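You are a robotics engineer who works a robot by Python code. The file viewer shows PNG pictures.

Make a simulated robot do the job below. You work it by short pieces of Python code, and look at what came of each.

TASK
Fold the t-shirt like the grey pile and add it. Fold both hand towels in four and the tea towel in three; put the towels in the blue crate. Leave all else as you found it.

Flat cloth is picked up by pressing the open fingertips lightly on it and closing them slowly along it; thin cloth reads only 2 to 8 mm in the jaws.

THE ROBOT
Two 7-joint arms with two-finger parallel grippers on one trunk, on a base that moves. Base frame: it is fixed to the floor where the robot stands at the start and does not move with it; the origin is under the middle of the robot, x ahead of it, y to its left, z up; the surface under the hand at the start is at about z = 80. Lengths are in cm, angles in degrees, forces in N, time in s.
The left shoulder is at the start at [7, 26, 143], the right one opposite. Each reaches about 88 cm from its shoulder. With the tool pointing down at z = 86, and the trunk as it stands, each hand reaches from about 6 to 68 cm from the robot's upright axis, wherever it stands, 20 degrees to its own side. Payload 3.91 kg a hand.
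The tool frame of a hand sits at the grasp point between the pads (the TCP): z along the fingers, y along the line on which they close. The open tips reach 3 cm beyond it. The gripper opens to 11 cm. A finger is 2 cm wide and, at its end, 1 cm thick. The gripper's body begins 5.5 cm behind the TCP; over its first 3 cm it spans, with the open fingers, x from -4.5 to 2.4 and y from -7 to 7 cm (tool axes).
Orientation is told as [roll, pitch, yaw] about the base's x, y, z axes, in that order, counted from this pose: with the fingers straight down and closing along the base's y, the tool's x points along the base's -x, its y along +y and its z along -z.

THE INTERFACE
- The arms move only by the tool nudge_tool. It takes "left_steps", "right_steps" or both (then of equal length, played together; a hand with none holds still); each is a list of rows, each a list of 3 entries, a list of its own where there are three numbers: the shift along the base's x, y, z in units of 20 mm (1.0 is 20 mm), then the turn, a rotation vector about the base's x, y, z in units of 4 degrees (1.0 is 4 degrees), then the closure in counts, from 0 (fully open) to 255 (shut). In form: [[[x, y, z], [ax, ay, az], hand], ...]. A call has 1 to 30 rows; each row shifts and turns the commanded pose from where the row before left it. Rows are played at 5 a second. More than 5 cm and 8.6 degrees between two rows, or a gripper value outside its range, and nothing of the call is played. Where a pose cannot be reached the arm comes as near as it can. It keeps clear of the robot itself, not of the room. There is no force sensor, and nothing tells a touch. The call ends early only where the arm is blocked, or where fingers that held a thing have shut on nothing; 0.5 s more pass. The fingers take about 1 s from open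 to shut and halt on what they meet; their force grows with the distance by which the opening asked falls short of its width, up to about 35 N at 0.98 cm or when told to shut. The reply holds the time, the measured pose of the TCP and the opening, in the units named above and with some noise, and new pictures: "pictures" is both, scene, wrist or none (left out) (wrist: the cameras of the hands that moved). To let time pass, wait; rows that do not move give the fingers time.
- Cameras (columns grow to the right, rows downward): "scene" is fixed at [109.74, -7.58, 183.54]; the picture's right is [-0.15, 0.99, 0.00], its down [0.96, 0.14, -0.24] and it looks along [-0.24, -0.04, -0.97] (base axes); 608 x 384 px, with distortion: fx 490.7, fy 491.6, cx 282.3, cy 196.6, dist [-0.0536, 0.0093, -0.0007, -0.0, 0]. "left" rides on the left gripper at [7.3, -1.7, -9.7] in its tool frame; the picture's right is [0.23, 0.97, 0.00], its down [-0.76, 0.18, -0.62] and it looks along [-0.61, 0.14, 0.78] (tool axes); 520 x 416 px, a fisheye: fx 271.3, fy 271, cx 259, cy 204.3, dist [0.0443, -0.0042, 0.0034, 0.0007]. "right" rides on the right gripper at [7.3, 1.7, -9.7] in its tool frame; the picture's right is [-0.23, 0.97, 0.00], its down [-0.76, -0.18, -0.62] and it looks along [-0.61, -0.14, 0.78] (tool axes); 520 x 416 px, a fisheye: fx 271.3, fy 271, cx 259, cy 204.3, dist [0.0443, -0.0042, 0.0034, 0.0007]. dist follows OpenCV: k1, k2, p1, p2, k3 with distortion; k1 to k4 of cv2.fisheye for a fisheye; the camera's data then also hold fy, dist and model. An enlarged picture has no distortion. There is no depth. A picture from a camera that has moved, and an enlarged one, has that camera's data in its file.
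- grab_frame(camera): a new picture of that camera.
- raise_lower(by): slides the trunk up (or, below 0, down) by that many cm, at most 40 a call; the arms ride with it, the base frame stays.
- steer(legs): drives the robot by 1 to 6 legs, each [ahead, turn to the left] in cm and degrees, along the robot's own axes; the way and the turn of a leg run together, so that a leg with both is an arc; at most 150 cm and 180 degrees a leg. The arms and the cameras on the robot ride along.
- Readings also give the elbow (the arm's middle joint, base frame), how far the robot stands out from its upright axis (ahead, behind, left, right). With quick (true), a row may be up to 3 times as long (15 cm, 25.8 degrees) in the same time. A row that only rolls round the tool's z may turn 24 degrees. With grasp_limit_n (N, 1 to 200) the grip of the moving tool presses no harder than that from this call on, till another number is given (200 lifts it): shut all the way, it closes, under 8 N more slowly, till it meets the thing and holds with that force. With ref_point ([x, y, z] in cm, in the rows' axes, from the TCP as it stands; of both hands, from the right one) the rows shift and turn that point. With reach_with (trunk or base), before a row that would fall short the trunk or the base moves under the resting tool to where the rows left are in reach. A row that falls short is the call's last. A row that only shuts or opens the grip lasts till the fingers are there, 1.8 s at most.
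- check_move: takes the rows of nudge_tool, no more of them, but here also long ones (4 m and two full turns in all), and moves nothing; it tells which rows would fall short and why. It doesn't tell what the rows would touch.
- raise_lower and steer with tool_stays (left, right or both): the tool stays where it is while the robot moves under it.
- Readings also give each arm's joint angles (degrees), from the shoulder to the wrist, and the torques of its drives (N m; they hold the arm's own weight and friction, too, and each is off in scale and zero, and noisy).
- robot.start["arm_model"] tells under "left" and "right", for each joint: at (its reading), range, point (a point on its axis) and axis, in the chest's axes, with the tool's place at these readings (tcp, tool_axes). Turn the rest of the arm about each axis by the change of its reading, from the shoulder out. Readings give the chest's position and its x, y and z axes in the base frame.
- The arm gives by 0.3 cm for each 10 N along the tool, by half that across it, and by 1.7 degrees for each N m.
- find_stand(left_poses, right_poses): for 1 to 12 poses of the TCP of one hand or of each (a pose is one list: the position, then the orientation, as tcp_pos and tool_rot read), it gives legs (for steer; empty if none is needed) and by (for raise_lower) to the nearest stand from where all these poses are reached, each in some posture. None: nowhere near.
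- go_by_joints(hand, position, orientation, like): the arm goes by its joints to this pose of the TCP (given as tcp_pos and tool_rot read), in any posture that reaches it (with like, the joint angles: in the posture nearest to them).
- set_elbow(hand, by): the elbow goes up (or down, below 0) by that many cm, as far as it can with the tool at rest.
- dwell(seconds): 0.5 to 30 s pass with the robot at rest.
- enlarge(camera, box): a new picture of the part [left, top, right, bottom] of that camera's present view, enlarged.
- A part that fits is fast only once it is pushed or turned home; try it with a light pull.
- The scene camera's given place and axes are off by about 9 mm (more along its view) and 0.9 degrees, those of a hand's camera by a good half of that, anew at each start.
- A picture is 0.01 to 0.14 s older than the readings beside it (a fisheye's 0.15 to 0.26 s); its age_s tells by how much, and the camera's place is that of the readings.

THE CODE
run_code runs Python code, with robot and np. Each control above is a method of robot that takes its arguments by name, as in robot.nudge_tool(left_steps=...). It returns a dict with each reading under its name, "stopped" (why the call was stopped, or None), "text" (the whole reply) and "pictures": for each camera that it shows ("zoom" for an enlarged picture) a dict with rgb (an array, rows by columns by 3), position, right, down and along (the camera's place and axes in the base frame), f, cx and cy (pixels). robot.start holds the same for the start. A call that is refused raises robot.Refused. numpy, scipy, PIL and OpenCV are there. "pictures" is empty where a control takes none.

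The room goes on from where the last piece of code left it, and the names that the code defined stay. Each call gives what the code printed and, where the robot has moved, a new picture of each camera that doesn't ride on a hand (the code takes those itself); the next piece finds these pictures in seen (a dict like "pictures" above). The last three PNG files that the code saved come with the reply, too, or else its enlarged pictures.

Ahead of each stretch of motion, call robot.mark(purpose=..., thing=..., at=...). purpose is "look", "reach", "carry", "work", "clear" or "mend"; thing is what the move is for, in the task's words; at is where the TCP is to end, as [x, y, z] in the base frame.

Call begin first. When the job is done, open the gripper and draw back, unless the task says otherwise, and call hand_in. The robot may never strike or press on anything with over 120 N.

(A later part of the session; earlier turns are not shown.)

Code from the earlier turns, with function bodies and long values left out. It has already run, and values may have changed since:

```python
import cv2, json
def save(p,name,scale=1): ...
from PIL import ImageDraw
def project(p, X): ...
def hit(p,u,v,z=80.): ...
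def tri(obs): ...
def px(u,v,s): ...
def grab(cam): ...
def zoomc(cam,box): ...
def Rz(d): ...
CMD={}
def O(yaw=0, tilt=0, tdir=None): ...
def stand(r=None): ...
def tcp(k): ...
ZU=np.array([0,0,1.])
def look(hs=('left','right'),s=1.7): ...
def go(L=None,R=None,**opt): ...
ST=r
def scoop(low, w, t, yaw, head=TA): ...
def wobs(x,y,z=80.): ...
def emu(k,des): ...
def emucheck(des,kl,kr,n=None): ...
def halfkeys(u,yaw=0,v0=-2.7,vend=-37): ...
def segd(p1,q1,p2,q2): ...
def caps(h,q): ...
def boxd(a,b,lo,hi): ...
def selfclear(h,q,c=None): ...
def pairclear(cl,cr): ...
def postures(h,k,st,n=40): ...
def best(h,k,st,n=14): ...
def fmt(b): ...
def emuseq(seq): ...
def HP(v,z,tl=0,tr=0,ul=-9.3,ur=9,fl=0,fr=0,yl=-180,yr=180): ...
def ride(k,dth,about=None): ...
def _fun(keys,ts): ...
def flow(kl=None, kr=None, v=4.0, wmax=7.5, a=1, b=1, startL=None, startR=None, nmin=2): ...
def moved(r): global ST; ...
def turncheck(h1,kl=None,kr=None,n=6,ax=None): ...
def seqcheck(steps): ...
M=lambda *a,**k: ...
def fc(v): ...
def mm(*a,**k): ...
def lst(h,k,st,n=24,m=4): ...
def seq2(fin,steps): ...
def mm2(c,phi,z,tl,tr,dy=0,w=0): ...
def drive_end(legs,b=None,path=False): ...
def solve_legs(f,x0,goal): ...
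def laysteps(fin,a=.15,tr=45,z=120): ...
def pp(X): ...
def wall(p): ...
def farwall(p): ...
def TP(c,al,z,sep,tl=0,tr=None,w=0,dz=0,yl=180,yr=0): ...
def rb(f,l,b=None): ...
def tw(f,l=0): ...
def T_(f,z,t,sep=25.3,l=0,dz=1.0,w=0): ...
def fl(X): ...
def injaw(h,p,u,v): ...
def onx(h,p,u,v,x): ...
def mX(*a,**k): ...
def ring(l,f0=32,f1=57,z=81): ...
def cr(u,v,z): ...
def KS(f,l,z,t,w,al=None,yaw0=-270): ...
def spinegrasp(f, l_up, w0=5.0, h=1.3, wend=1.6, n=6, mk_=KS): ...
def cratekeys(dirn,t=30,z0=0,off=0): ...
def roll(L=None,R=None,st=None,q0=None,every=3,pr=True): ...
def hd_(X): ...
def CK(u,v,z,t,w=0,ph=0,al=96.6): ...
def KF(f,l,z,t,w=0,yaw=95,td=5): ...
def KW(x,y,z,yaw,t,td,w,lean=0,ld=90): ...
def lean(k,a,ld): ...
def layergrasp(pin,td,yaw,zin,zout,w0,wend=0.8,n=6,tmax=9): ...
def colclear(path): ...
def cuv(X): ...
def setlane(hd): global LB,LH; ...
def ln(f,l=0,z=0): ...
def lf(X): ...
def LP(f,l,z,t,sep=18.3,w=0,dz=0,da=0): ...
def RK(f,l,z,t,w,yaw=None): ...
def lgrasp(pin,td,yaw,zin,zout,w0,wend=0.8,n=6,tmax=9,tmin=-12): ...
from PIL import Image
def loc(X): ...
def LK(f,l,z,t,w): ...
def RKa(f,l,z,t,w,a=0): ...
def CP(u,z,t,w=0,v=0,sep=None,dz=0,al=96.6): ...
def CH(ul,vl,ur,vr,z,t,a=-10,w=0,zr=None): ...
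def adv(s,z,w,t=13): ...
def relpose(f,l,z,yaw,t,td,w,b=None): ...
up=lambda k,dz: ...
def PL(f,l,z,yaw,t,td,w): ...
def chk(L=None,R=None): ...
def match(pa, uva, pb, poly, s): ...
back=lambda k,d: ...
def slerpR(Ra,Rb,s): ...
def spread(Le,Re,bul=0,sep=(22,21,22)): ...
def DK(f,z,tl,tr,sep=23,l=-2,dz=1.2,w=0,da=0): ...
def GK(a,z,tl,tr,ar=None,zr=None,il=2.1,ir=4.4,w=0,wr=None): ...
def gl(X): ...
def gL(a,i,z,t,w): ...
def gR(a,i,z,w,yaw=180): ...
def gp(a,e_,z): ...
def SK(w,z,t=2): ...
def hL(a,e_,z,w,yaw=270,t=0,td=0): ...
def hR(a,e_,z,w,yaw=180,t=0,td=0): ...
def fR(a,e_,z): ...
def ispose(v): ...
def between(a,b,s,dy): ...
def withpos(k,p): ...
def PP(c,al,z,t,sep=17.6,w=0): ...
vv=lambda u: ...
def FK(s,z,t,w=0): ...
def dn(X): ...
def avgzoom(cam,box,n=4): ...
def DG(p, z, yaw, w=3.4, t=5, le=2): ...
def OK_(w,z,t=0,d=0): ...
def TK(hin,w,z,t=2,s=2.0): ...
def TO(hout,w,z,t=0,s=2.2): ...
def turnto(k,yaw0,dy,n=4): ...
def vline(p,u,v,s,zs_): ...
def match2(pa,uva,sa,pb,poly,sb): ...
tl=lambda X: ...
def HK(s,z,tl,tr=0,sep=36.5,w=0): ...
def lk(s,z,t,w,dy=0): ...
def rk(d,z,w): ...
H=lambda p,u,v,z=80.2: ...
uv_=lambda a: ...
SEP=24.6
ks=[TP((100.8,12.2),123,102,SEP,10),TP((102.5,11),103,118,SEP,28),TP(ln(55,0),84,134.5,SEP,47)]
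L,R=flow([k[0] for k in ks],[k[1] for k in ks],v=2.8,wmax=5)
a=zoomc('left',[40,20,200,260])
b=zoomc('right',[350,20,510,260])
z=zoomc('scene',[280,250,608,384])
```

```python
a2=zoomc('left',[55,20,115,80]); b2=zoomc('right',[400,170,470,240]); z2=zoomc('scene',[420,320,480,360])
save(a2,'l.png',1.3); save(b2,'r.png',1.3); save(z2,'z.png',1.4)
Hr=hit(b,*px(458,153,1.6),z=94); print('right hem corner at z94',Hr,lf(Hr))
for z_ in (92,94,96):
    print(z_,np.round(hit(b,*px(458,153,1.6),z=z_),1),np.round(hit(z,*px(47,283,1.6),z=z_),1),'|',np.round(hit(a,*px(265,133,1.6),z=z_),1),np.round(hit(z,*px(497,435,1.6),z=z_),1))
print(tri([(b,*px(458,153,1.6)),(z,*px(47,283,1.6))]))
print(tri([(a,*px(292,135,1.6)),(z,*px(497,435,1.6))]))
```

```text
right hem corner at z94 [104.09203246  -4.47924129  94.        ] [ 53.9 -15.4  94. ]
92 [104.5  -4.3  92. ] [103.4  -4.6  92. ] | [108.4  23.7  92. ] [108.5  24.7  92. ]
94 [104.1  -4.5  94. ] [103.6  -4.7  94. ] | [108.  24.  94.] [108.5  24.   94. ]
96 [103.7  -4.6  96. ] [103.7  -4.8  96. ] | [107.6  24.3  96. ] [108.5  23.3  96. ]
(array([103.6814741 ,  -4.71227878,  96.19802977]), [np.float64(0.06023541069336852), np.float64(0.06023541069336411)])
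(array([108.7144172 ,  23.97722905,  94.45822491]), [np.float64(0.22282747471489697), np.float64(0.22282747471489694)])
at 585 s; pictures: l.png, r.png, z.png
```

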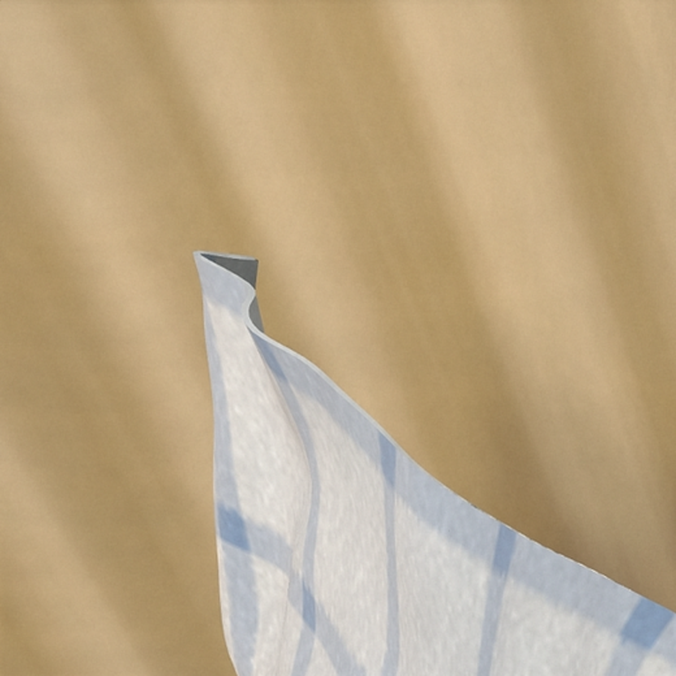

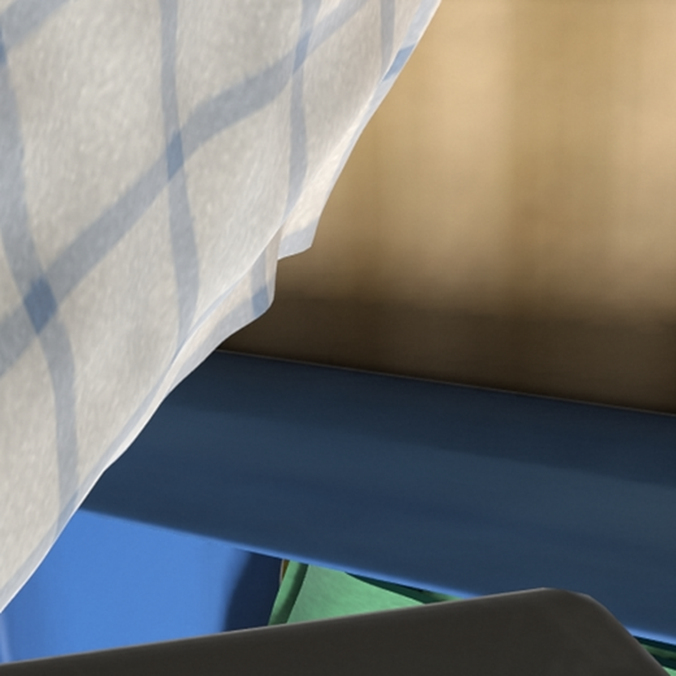

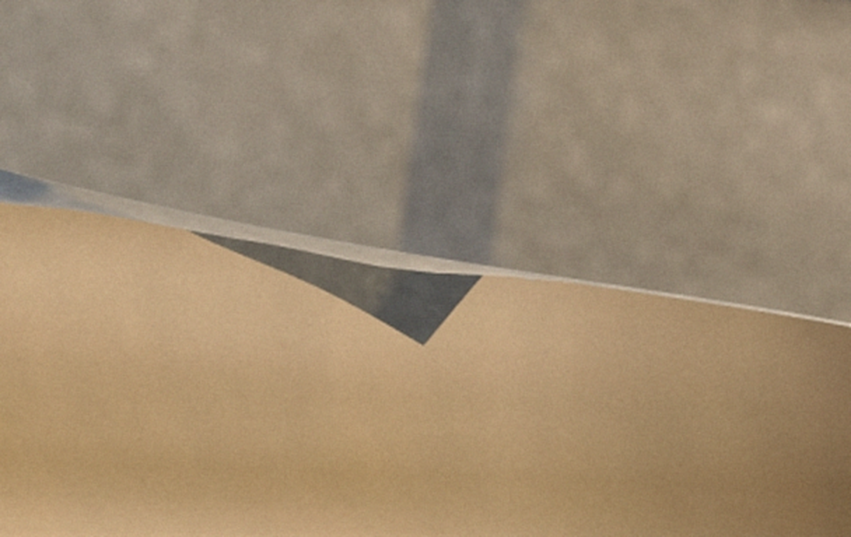

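```python
SC=cr(-2.4,0.3,0); DH=6.6-13.5; DU=np.array([np.cos(np.radians(DH)),np.sin(np.radians(DH)),0]); DN=np.array([-DU[1],DU[0],0])
def sp(d,n,z): return SC+DU*d+DN*n+ZU*z
def sdn(X): X=np.array(X)-SC; return np.round([X@DU,X@DN,X[2]],1)
def SP(d,z,tl,tr=None,n=0,w=0,sep=None,da=0,dz=0): return TP(sp(d,n,0),DH+90+da,z,sep or SEP,tl,tr,w,dz)
print(SC,stand())
st=stand(); b=ST['robot x, y, heading']
def des(h,cz=128.0):
    c=Rz(h-b[2])@(np.array([st[0],st[1],0])-np.array([b[0],b[1],0]))+np.array([b[0],b[1],0]); return (c[0],c[1],h,cz)
for h in (24,26,28):
    D=des(h)
    seq=[(D,ride(CMD['left'],h-b[2]),ride(CMD['right'],h-b[2]))]
    for k in [SP(-7,134.5,47,n=-6,da=14),SP(-8,133,47),SP(-6.5,126,42),SP(1,118,40),SP(8,110.8,38),SP(0,103,28),SP(-7.4,96,18),SP(-2,91,18),SP(3.7,87,20),SP(3.7,85.6,20),SP(3.7,100,25,w=3)]:
        seq.append((D,k[0],k[1]))
    print(h,emuseq(seq))
```

```text
[103.08142422  58.32216267   0.        ] (52.61, 17.73, -7.2, 128.03)
24 right hand would fall short: row 3, 4, 5, 6, 7, 8, 9, 10, 11, 12 (row 3: the arm would meet the robot's body; short by 6.9 cm and 13.0 degrees; other posture ok)
26 right hand would fall short: row 3, 4, 5, 6, 7, 8, 9, 10, 11, 12 (row 3: the arm would meet the robot's body; short by 6.6 cm and 12.0 degrees; other posture ok)
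28 right hand would fall short: row 3, 4, 5, 6, 7, 8, 9, 10, 11, 12 (row 3: the arm would meet the robot's body; short by 5.6 cm and 11.0 degrees; other posture ok)
at 585 s; pictures: scene
```

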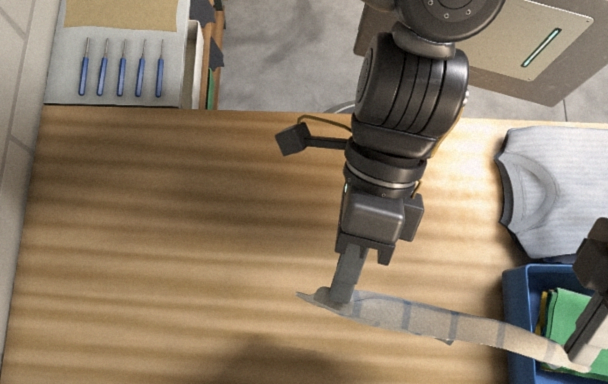

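```python
def SPx(d,z,tl,tr,tdl=0,tdr=0,n=0,w=0,sep=None,da=0):
    al=DH+90+da; e=np.array([np.cos(np.radians(al)),np.sin(np.radians(al)),0]); c=sp(d,n,z); s_=sep or SEP
    return (c+e*s_/2,O(al+180,tl,al-90+tdl),w),(c-e*s_/2,O(al,tr,al-90+tdr),w)
def short(t): 
    return 'OK' if 'every row' in t else t.replace('would fall short','X').replace(' hand','')[:260]
for h,cz in ((26,128),(30,128),(34,128),(26,136),(30,136),(34,136)):
    D=des(h,cz)
    for (tr0,tdr) in ((47,30),(35,25),(25,0)):
        seq=[(D,*[ (lambda q:(q[0]+ZU*0,q[1],q[2]))(ride(CMD[s],h-b[2])) for s in ('left','right')])]
        for k in [SPx(-7,134.5,47,(47+tr0)/2,0,tdr/2,n=-6,da=14),SPx(-8,133,45,tr0,0,tdr),SPx(-6.5,126,40,tr0*.8,0,tdr),SPx(1,118,38,tr0*.6,0,tdr),SPx(8,110.8,38,tr0*.5,0,tdr),SPx(0,103,28,tr0*.3,0,tdr),SPx(-7.4,96,20,5),SPx(-2,91,22,5),SPx(3.7,87,25,5),SPx(3.7,85.6,25,5),SPx(3.7,100,28,5,w=3)]:
            seq.append((D,k[0],k[1]))
        print(h,cz,tr0,tdr,short(emuseq(seq)))
```

```text
26 128 47 30 OK
26 128 35 25 OK
26 128 25 0 right X: row 3, 4, 5, 6 (row 3: the arm would meet the robot's body; short by 4.9 cm and 12.0 degrees; other posture ok)
30 128 47 30 OK
30 128 35 25 OK
30 128 25 0 right X: row 3, 4, 5 (row 3: the arm would meet the robot's body; short by 3.4 cm and 9.0 degrees; other posture ok)
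34 128 47 30 OK
34 128 35 25 OK
34 128 25 0 right X: row 3, 4 (row 3: the arm would meet the robot's body; short by 1.8 cm and 4.0 degrees; other posture ok)
26 136 47 30 right X: row 3 (row 3: the arm would meet the robot's body; short by 2.3 cm and 5.0 degrees; other posture ok)
26 136 35 25 OK
26 136 25 0 right X: row 3, 4 (row 3: the arm would meet the robot's body; short by 4.7 cm and 12.0 degrees; other posture ok)
30 136 47 30 OK
30 136 35 25 OK
30 136 25 0 right X: row 3, 4 (row 3: the arm would meet the robot's body; short by 3.5 cm and 9.0 degrees; other posture ok)
34 136 47 30 OK
34 136 35 25 OK
34 136 25 0 right X: row 3 (row 3: the arm would meet the robot's body; short by 1.2 cm and 3.0 degrees; other posture ok)
at 585 s; pictures: scene
```

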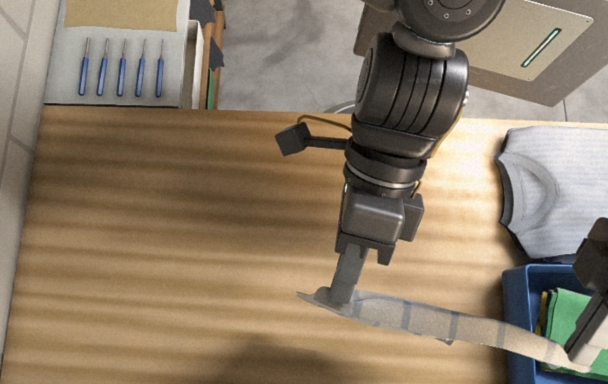

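```python
for h in (29,31.5,34):
    D=des(h,128)
    for tr0,tdr,tl3 in ((35,20,20),(32,15,15)):
        seq=[(D,*[ride(CMD[s],h-b[2]) for s in ('left','right')])]
        for k in [SPx(-7,134.5,47,(47+tr0)/2,0,tdr/2,n=-6,da=14),SPx(-8,133,45,tr0,0,tdr),SPx(-6.5,126,40,tr0*.8,0,tdr),SPx(1,118,38,tr0*.6,0,tdr),SPx(8,110.8,38,tr0*.5,0,tdr),SPx(0,103,28,tr0*.3,0,tdr),SPx(-7.4,96,18,5),SPx(-2,91,tl3,5),SPx(3.7,87,tl3,5),SPx(3.7,85.6,tl3,5),SPx(3.7,100,28,5,w=3)]:
            seq.append((D,k[0],k[1]))
        print(h,tr0,tdr,tl3,short(emuseq(seq)))
print(colclear(drive_end([[0,39]],path=True)))
```

```text
29 35 20 20 OK
29 32 15 15 right X: row 3, 4 (row 3: the arm would meet the robot's body; short by 1.3 cm and 3.0 degrees; other posture ok)
31.5 35 20 20 OK
31.5 32 15 15 OK
34 35 20 20 OK
34 32 15 15 left X: row 11 (row 11: joint 3 at its end; short by 1.5 cm and 0.0 degrees; other posture ok)
8.39610232473808
at 585 s; pictures: scene
```

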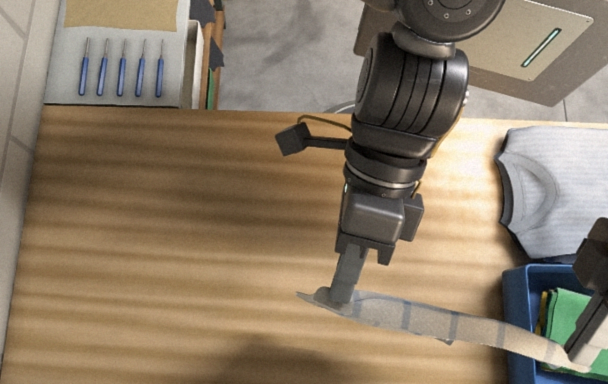

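```python
robot.mark(purpose='carry',thing='tea towel, toward the blue crate',at=[float(x) for x in tcp(ride(CMD['left'],38.2))])
r=moved(robot.steer(legs=[[0,36.5]]))
for h in ('left','right'): CMD[h]=(CMD[h][0],CMD[h][1],0.0)
print(CMD['left'][0],CMD['right'][0],sdn(CMD['left'][0]),sdn(CMD['right'][0]))
look()
```

```text
t 587.2 stopped None base [52.79, 17.83, 29.1] chest z 128.03
  left tip [ 94.54  54.86 134.35] err [0. 0. 0.] rot [47.1, -0.2, -59.5] w 0.14 
      q [150.4, 15.9, -111.6, 116.8, -69.2, 3.7, 100.1] elb [59.2, 60.0, 159.8] tq [20.9, 2.42, 6.48, -4.15, -0.39, -0.77, 0.0]
  right tip [106.98  33.61 134.39] err [0. 0. 0.] rot [-47.1, -0.1, 120.7] w 0.19 
      q [147.1, 19.1, -107.6, 116.6, -71.9, 2.1, 95.4] elb [94.2, 0.2, 158.4] tq [16.79, 0.67, 5.43, -3.82, -0.02, -0.64, 0.11]
[ 94.53715894  54.85923877 134.34784983] [106.97781633  33.60504849 134.3878405 ] [ -8.1  -4.5 134.3] [  6.8 -24.1 134.4]
at 588 s; pictures: scene, l.png, r.png
```

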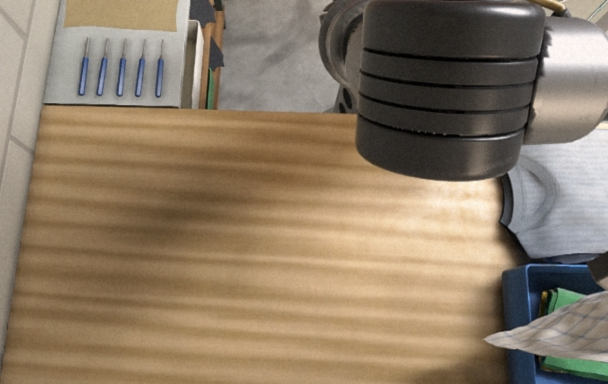

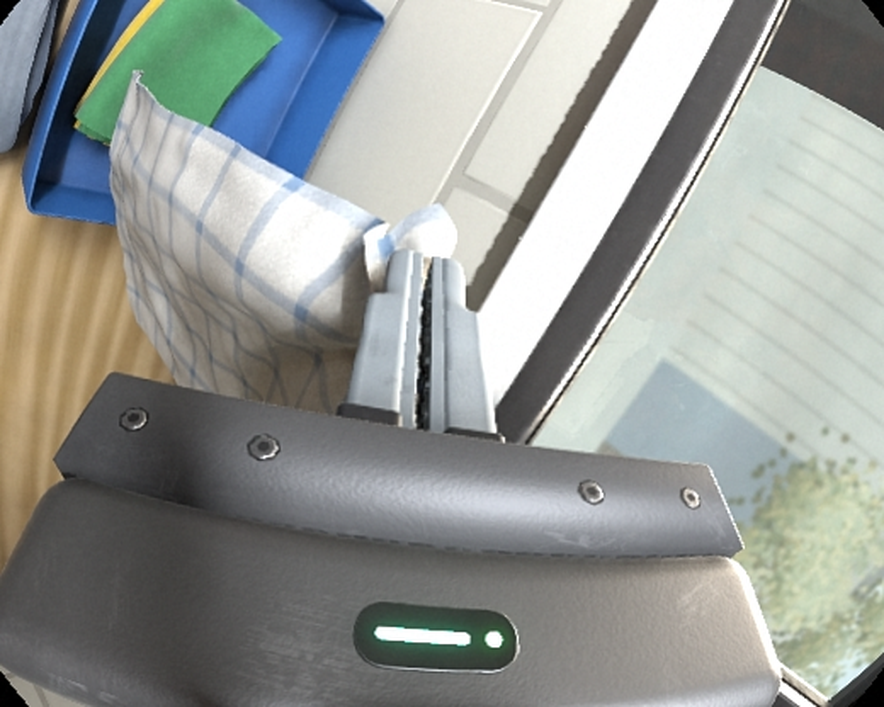

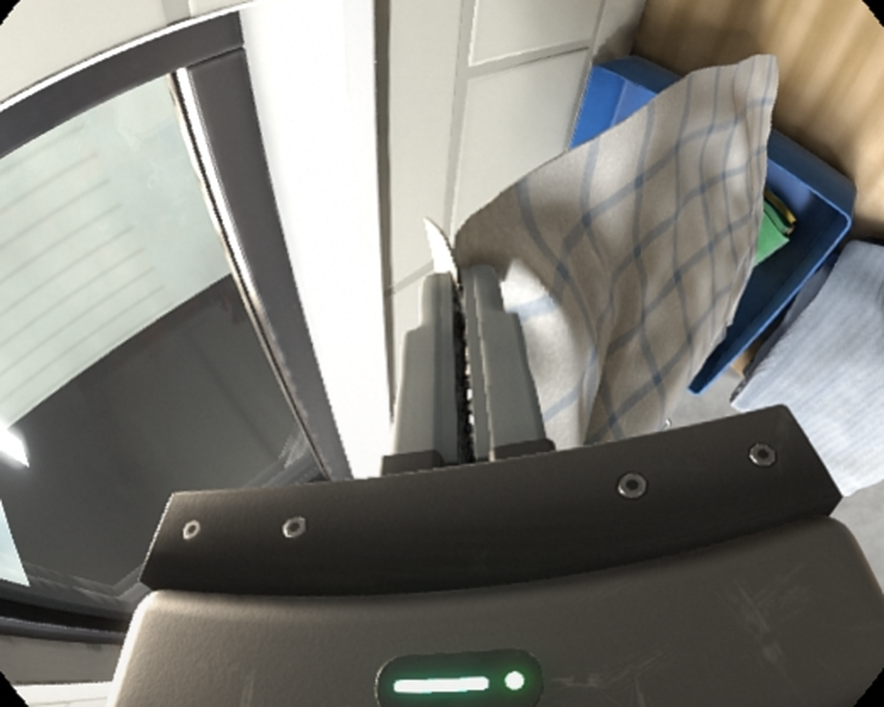

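```python
def SPx(d,z,tl,tr,tdl=0,tdr=0,n=0,w=0,sep=None,da=0,dz=0):
    al=DH+90+da; e=np.array([np.cos(np.radians(al)),np.sin(np.radians(al)),0]); c=sp(d,n,z); s_=sep or SEP
    return (c+e*s_/2+ZU*dz/2,O(al+180,tl,al-90+tdl),w),(c-e*s_/2-ZU*dz/2,O(al,tr,al-90+tdr),w)
ks=[SPx(-3.8,134.5,46,41,5,11,n=-7,da=18.5,dz=.3),SPx(-6.8,134.2,44,36,10,22,n=0,dz=.6)]
L,R=flow([k[0] for k in ks],[k[1] for k in ks],v=1.6,wmax=3)
print(len(L),chk(L,R))
print([round(float(np.linalg.norm(a[0]-b[0])),1) for a,b in zip(L,R)])
robot.mark(purpose='carry',thing='tea towel, over the stack in the blue crate',at=[float(x) for x in tcp(ks[-1][0])])
r=go(L,R)
look()
```

```text
14 every row is in reach
[24.6, 24.6, 24.6, 24.6, 24.6, 24.6, 24.6, 24.6, 24.6, 24.6, 24.6, 24.6, 24.6, 24.6]
t 592.9 stopped None base [52.79, 17.83, 29.1] chest z 128.02
  left tip [ 97.78  71.45 134.48] err [-0.03  0.1  -0.02] rot [43.8, 7.0, -94.3] w 0.14 
      q [140.3, 39.2, -118.6, 94.0, -51.7, 15.7, 27.5] elb [53.7, 73.1, 151.0] tq [25.29, -7.36, 10.69, -3.24, 1.15, -0.54, -0.08]
  right tip [ 94.74  47.02 133.91] err [-0.11  0.09  0.01] rot [-33.9, -12.9, 87.1] w 0.19 
      q [152.9, -15.1, -111.4, 85.1, -72.1, 30.3, 131.1] elb [80.4, 17.9, 159.4] tq [15.05, 10.84, 2.65, -5.07, -0.34, -0.37, 0.16]
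at 593 s; pictures: scene, l.png, r.png
```

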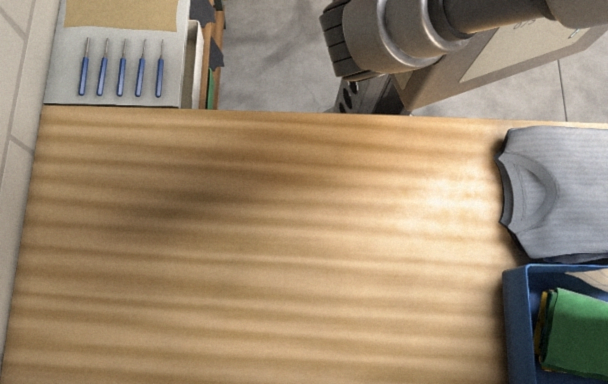

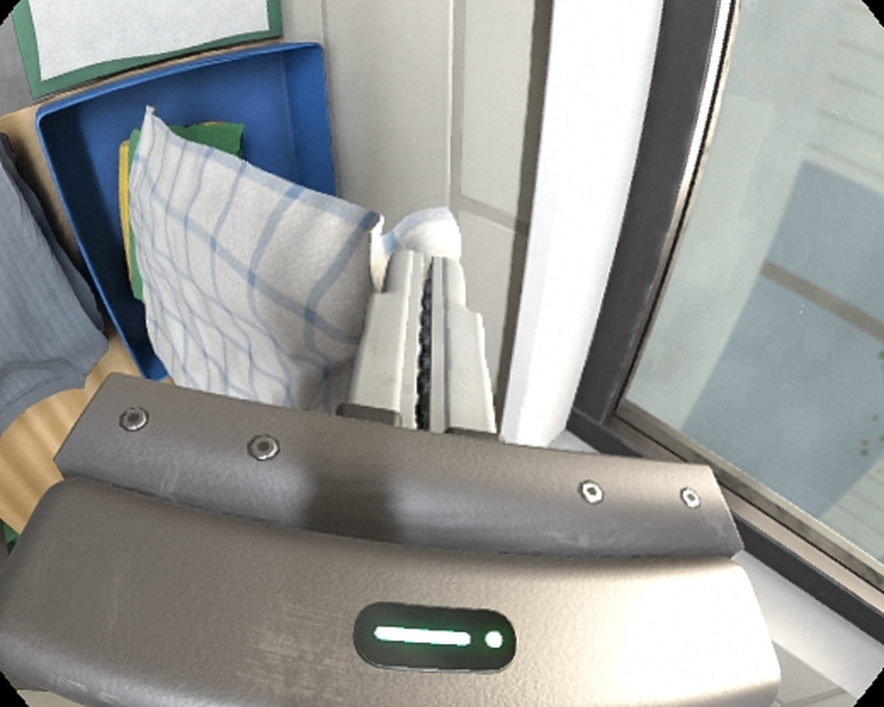

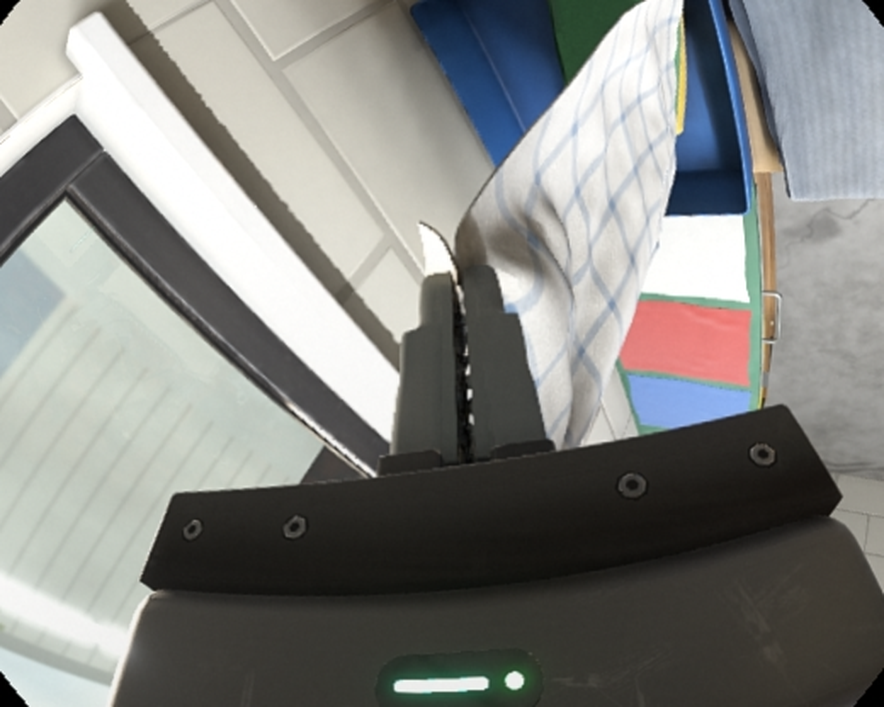

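```python
a=zoomc('left',[20,20,200,200]); z=zoomc('scene',[505,250,608,384]); b_=zoomc('right',[310,0,470,160])
save(a,'l.png',1.7); save(z,'z.png',1.6); save(b_,'r.png',1.5)
print(z['rgb'].shape)
```

```text
(384, 608, 3)
at 594 s; pictures: l.png, z.png, r.png
```

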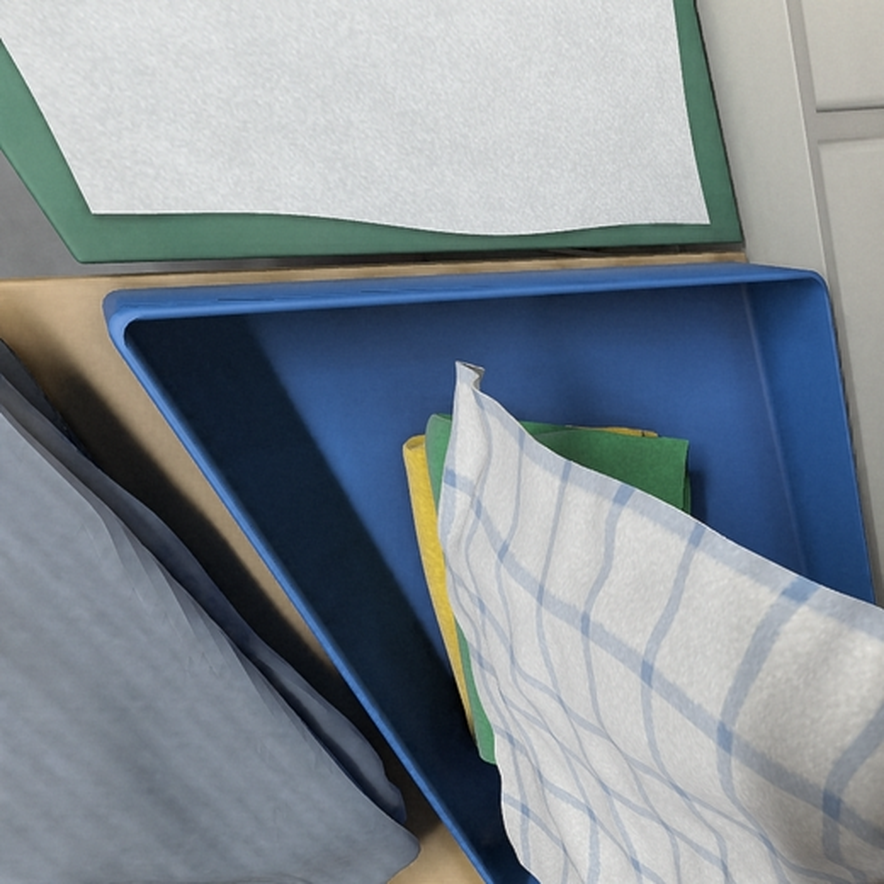

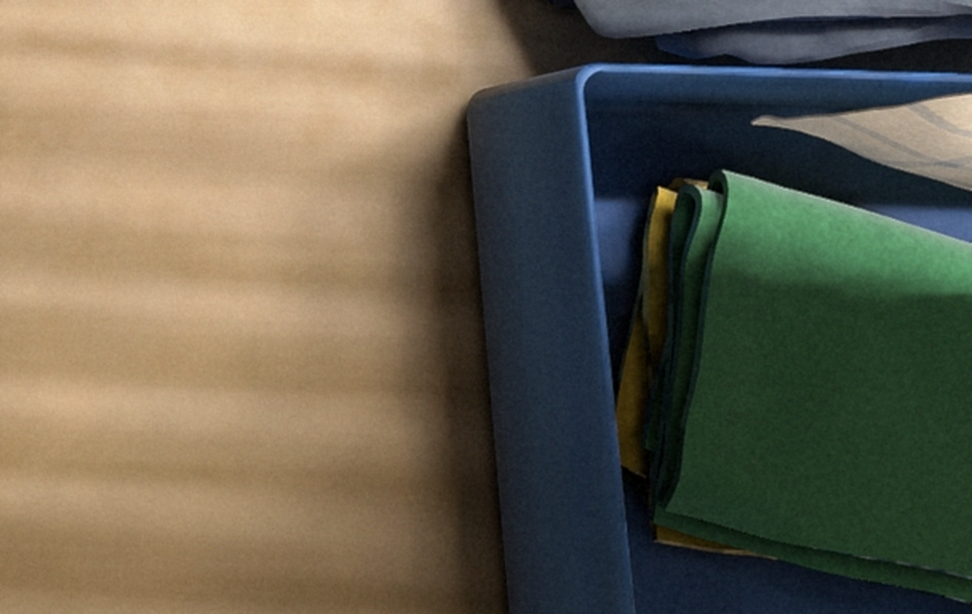

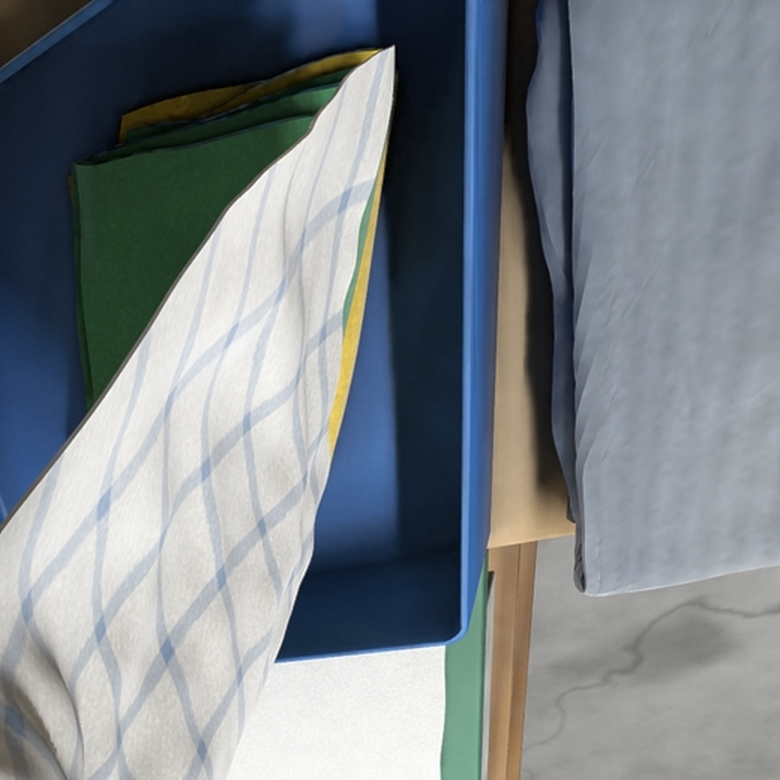

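```python
X,res=tri([(z,*px(751,123,1.6)),(b_,*px(394,45,1.5))]); print('right hem corner',sdn(X),np.round(cuv(X),1),np.round(res,2))
for z_ in (93.5,94.5): print('left hem',z_,sdn(hit(a,*px(456,362,1.7),z=z_)),sdn(hit(a,*px(443,500,1.7),z=z_)),sdn(hit(a,*px(500,780,1.7),z=z_)))
print('right cam hem pts',[sdn(hit(b_,*px(u,v,1.5),z=94)) for u,v in((371,183),(344,318),(329,470),(305,570))])
X,res=tri([(z,*px(666,511,1.6)),(b_,*px(77,165,1.5))]); print('green far right',sdn(X),np.round(res,2))
print('green near right',sdn(hit(z,*px(722,172,1.6),z=85.3)),'near edge',sdn(hit(z,*px(960,240,1.6),z=85)))
print('green far left',sdn(hit(a,*px(688,439,1.7),z=84.3)),'near left',sdn(hit(a,*px(432,416,1.7),z=84.8)),'near right',sdn(hit(a,*px(482,760,1.7),z=85)))
print('rim',[np.round(cuv(hit(a,*px(u,v,1.7),z=91.3)),1) for u,v in((128,322),(822,280),(470,860))])
```

```text
right hem corner [ -8.3 -13.9  92.3] [-13.8 -11.3  92.3] [0.16 0.16]
left hem 93.5 [-6.5 14.8 93.5] [-8.2  8.5 93.5] [-8.5 -7.5 93.5]
left hem 94.5 [-6.7 14.8 94.5] [-8.4  8.7 94.5] [-8.7 -7.  94.5]
right cam hem pts [array([ -8.4, -10. ,  94. ]), array([-8.3, -5.1, 94. ]), array([-8.7,  1.9, 94. ]), array([-8.4,  7.8, 94. ])]
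green far right [  7.7 -11.1  84.5] [0.13 0.13]
green near right [ -7.6 -11.2  85.3] near edge [-7.5 -0.2 85. ]
green far left [ 8.2 11.4 84.3] near left [-6.4 11.3 84.8] near right [ -7.8 -10.1  85. ]
rim [array([-15.6,  18.2,  91.3]), array([16.7, 18.5, 91.3]), array([-16.1, -10.8,  91.3])]
at 594 s; pictures: none, as the robot has not moved
```

```python
def K(d,z,tl,tr,tdl=10,tdr=20,**k):
    k.setdefault('dz',.5); k.setdefault('n',-0.2)
    return SPx(d,z,tl,tr,tdl,tdr,**k)
S1=[K(-6.5,129.5,43,33),K(-5.5,126.3,42,31),K(-3.2,124.3,41,29),K(1.5,120,40,26),K(8.0,113.6,39,22,10,16)]
S2=[K(8.2,112.3,38,21,10,16),K(5.5,109.2,35,19,10,14),K(0,104,28,13,10,10),K(-5.8,98.6,22,8,8,5)]
S3=[K(-5.8,97.3,22,7,8,5),K(-1,92.3,21,5,6,0),K(3.2,88,20,4,5,0),K(3.9,86,20,4,5,0),K(3.9,86,20,4,5,0,w=3),K(3.9,100,25,5,w=3)]
ks=S1+S2+S3
print(chk([k[0] for k in ks],[k[1] for k in ks]))
L,R=flow([k[0] for k in S1],[k[1] for k in S1],v=1.35,wmax=3)
print(len(L),chk(L,R)); print([tuple(sdn((a[0]+b[0])/2)[[0,2]].tolist()) for a,b in zip(L,R)])
```

```text
every row is in reach
22 every row is in reach
[(-6.8, 133.9), (-6.8, 133.0), (-6.7, 131.6), (-6.6, 130.3), (-6.4, 129.0), (-6.1, 127.6), (-5.5, 126.4), (-4.7, 125.4), (-3.6, 124.6), (-2.6, 123.7), (-1.6, 122.8), (-0.6, 121.9), (0.4, 121.0), (1.4, 120.1), (2.4, 119.2), (3.3, 118.2), (4.3, 117.3), (5.2, 116.4), (6.2, 115.4), (7.1, 114.5), (7.8, 113.8), (8.0, 113.6)]
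at 594 s; pictures: scene
```

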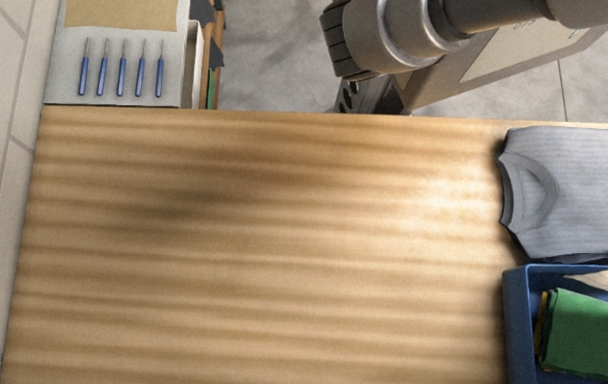

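```python
robot.mark(purpose='work',thing='tea towel, lay the first third in the crate',at=[float(x) for x in tcp(S1[-1][0])])
r=go(L,R)
z=zoomc('scene',[505,270,608,384]); save(z,'z.png',1.6)
P=look()
```

```text
t 598.7 stopped None base [52.79, 17.83, 29.1] chest z 127.94
  left tip [112.41  69.43 113.9 ] err [-0.07  0.06  0.05] rot [38.6, 6.1, -94.8] w 0.14 
      q [113.4, 20.7, -122.4, 72.6, -38.1, 8.1, 25.1] elb [70.4, 70.0, 140.8] tq [36.18, -0.75, 10.22, -2.57, 1.06, -0.65, -0.04]
  right tip [109.41  45.05 113.38] err [-0.11  0.1   0.03] rot [-21.2, -5.9, 84.1] w 0.19 
      q [124.0, -7.1, -124.9, 79.1, -63.9, 19.1, 120.1] elb [95.7, 20.21, 147.3] tq [24.23, 4.78, 4.43, -3.51, -0.23, -0.31, 0.13]
at 599 s; pictures: scene, z.png, l.png, r.png
```

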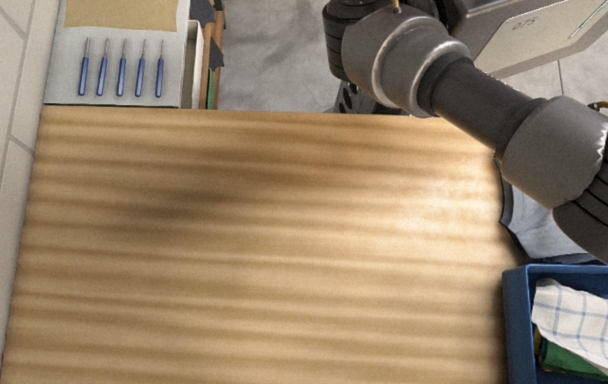

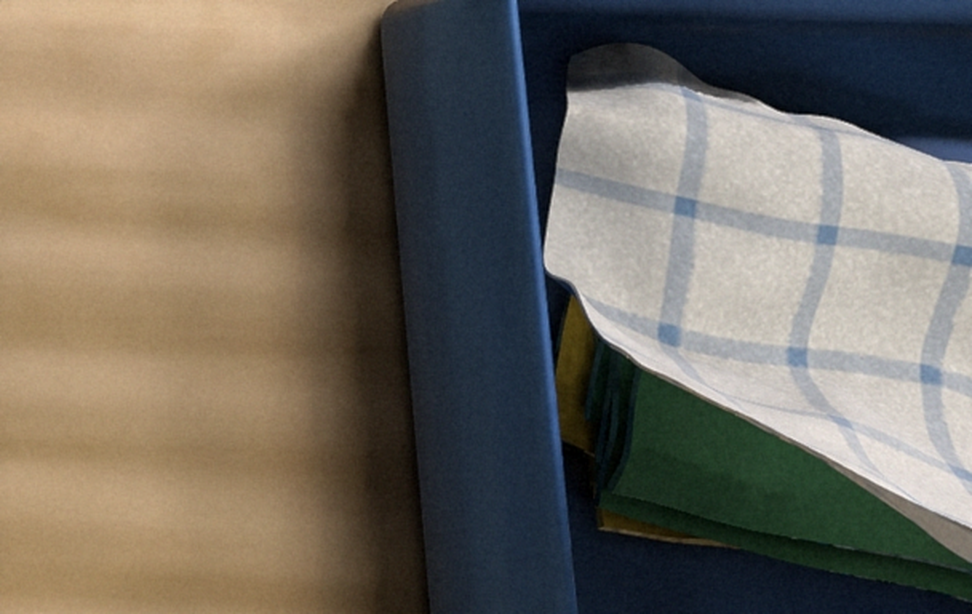

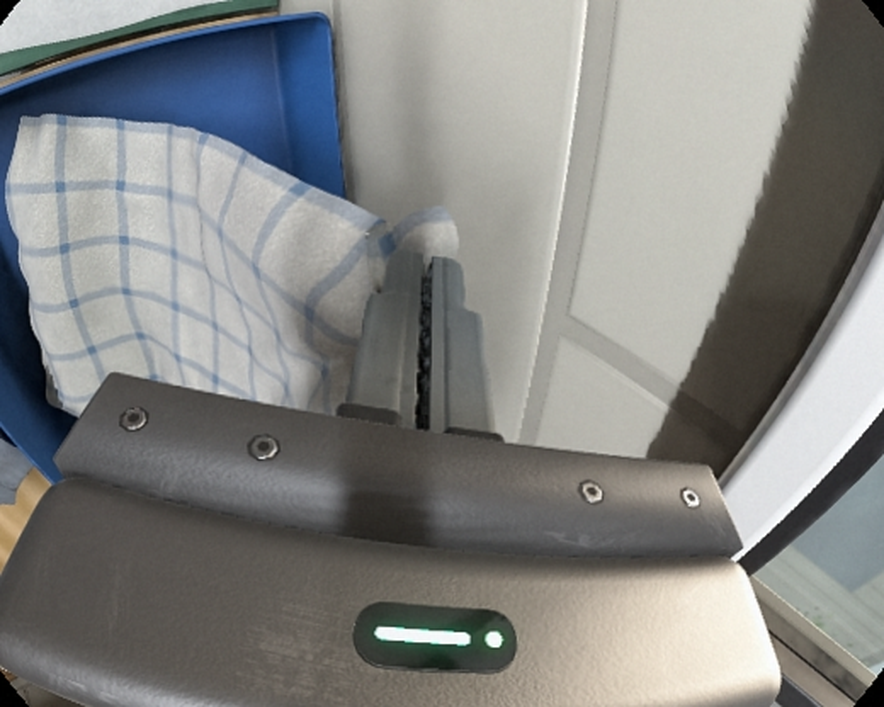

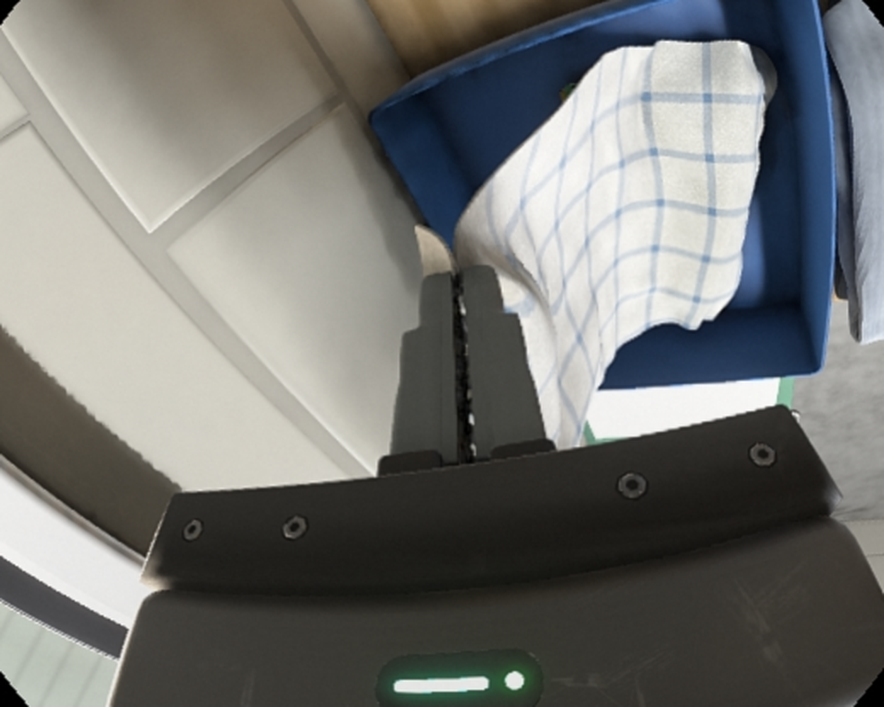

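```python
a=zoomc('left',[0,50,200,250]); b_=zoomc('right',[300,10,490,210])
save(a,'l.png',1.8); save(b_,'r.png',1.8)
def orthoS(p,name,z=85.2,dr=(-18,18),nr=(-20,20),s=22,marks=()):
    ds=dr[0]+(np.arange(int((dr[1]-dr[0])*s))+.5)/s; ns=nr[0]+(np.arange(int((nr[1]-nr[0])*s))+.5)/s
    N,D_=np.meshgrid(ns,ds); W=SC+D_[...,None]*DU+N[...,None]*DN+ZU*z
    uv=project(p,W).astype(np.float32); im=cv2.remap(p['rgb'].astype(np.uint8),uv[...,0],uv[...,1],cv2.INTER_CUBIC)
    I=Image.fromarray(im); Dr=ImageDraw.Draw(I,'RGBA')
    for x in np.arange(np.ceil(dr[0]/5)*5,dr[1],5):
        Dr.line([(0,(x-dr[0])*s),(I.width,(x-dr[0])*s)],fill=(255,0,0,80)); Dr.text((2,(x-dr[0])*s),'%g'%x,fill=(255,0,0,255))
    for y in np.arange(np.ceil(nr[0]/5)*5,nr[1],5):
        Dr.line([((y-nr[0])*s,0),((y-nr[0])*s,I.height)],fill=(255,0,0,80)); Dr.text(((y-nr[0])*s+2,2),'%g'%y,fill=(255,0,0,255))
    if name: I.save(name)
    return np.array(I)
Image.fromarray(np.hstack([orthoS(b_,None,s=16),orthoS(a,None,s=16)])).save('o.png')
```

```text
at 599 s; pictures: l.png, r.png, o.png
```

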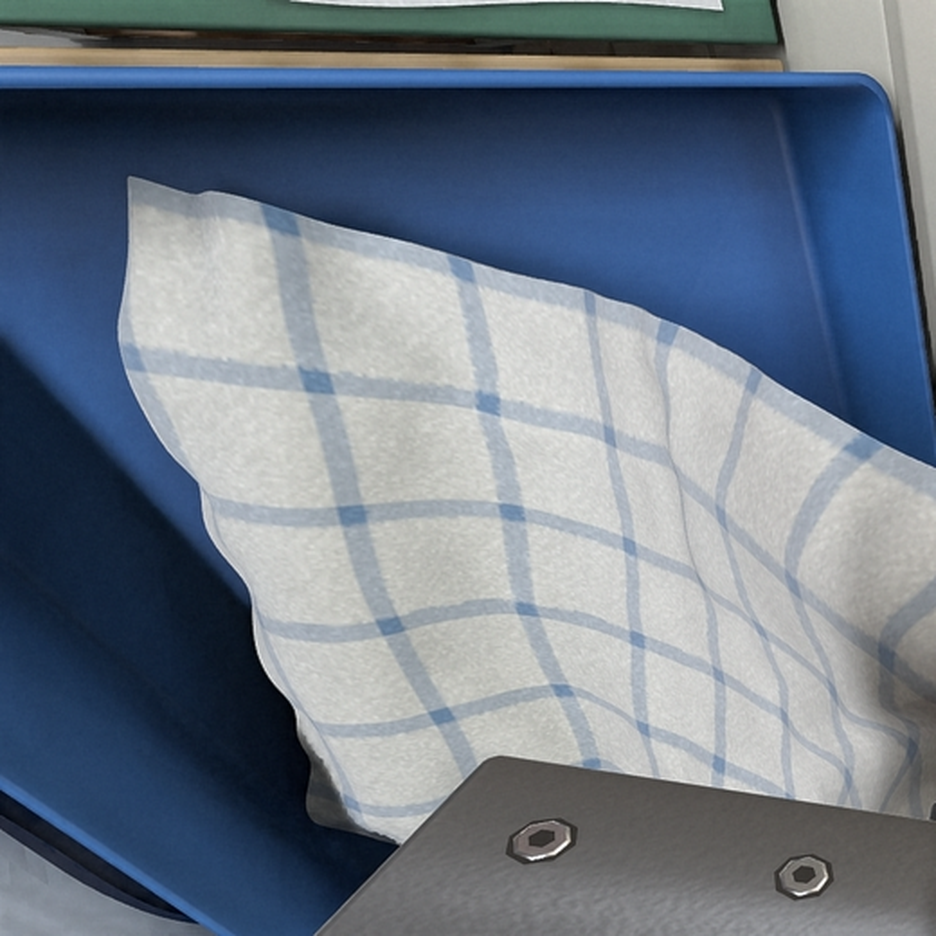

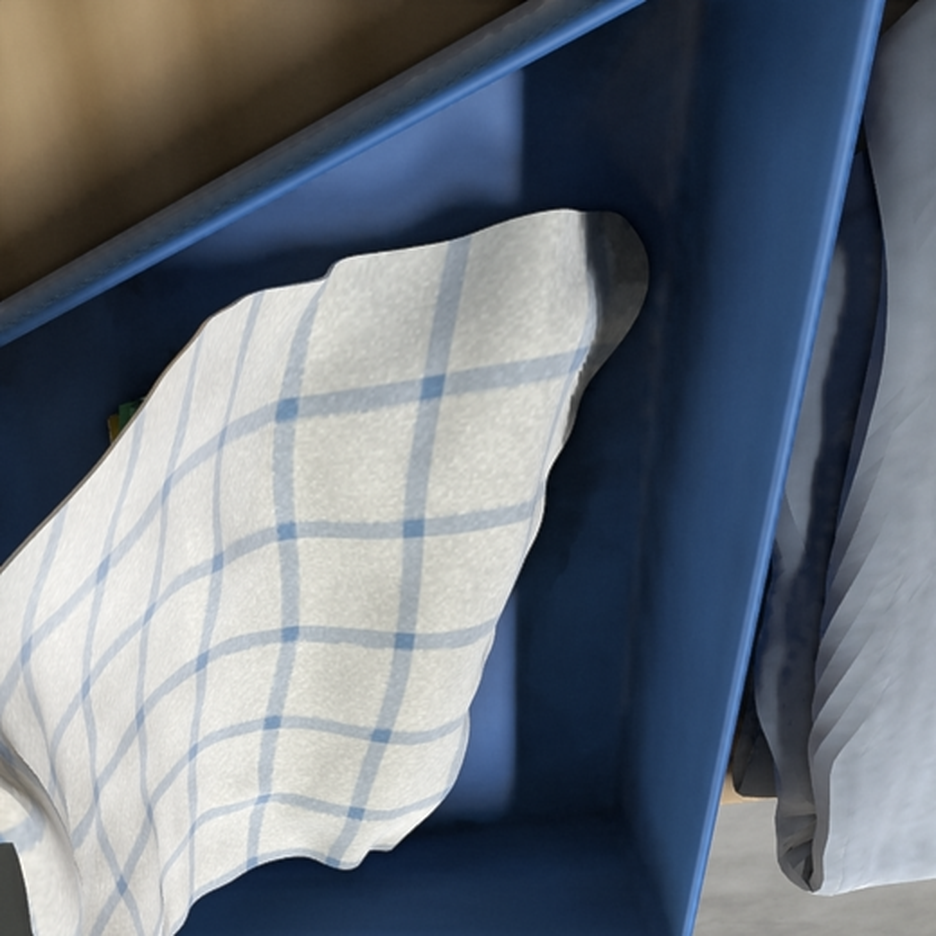

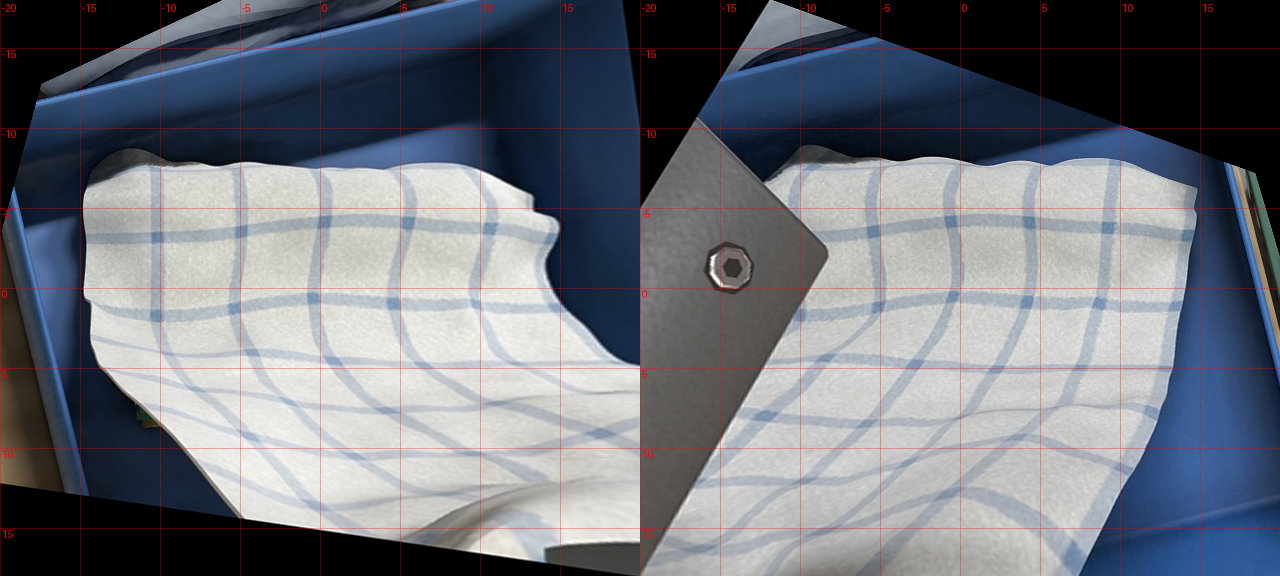

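```python
zz=avgzoom('scene',[525,268,585,308],6); save(zz,'z.png',1.6)
b2=zoomc('right',[400,10,470,80]); save(b2,'r.png',1.5)
a2=zoomc('left',[0,60,70,130]); save(a2,'l.png',1.5)
pairs=[((315,379),(357,815)),((350,515),(380,736)),((390,626),(404,639)),((443,716),(414,528)),((488,402),(266,798)),((511,512),(273,723)),((524,609),(290,634)),((564,690),(286,531)),((591,765),(287,409)),((630,548),(195,750)),((637,639),(201,663)),((643,727),(217,563))]
for pa,pb in pairs:
    X,res=tri([(a,*px(*pa,1.8)),(b_,*px(*pb,1.8))]); print(sdn(X),np.round(res[0],2))
for ps_,pb in [((686,207),(432,386)),((826,236),(414,528)),((671,335),(287,409)),((797,357),(286,531)),((931,375),(290,634)),((690,92),(586,352)),((567,92),(581,211)),((570,60),(612,212))]:
    X,res=tri([(z,*px(*ps_,1.6)),(b_,*px(*pb,1.8))]); print('s',sdn(X),np.round(res[0],2))
```

```text
[-3.6  9.7 86.5] 0.07
[-4.   4.8 86.3] 0.12
[-4.  -0.2 85.9] 0.07
[-3.5 -5.1 85.7] 0.0
[ 0.9  9.  86. ] 0.0
[ 0.9  4.4 85.6] 0.07
[ 0.6 -0.4 85.2] 0.1
[ 1.3 -5.3 84.9] 0.02
[  1.7 -10.2  85. ] 0.04
[ 4.5  3.7 88.8] 0.02
[ 4.3 -1.  88.5] 0.08
[ 3.9 -5.8 88.8] 0.04
s [ -3.4 -10.1  84.8] 0.19
s [-3.7 -4.8 84.9] 0.16
s [  1.6 -10.4  85.5] 0.17
s [ 1.1 -5.6 85.5] 0.21
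s [ 0.6 -1.6 87. ] 0.2
s [ -8.  -10.1  83.9] 0.13
s [ -7.  -14.1  82.6] 0.15
s [ -8.4 -13.6  81.4] 0.33
at 599 s; pictures: z.png, r.png, l.png
```

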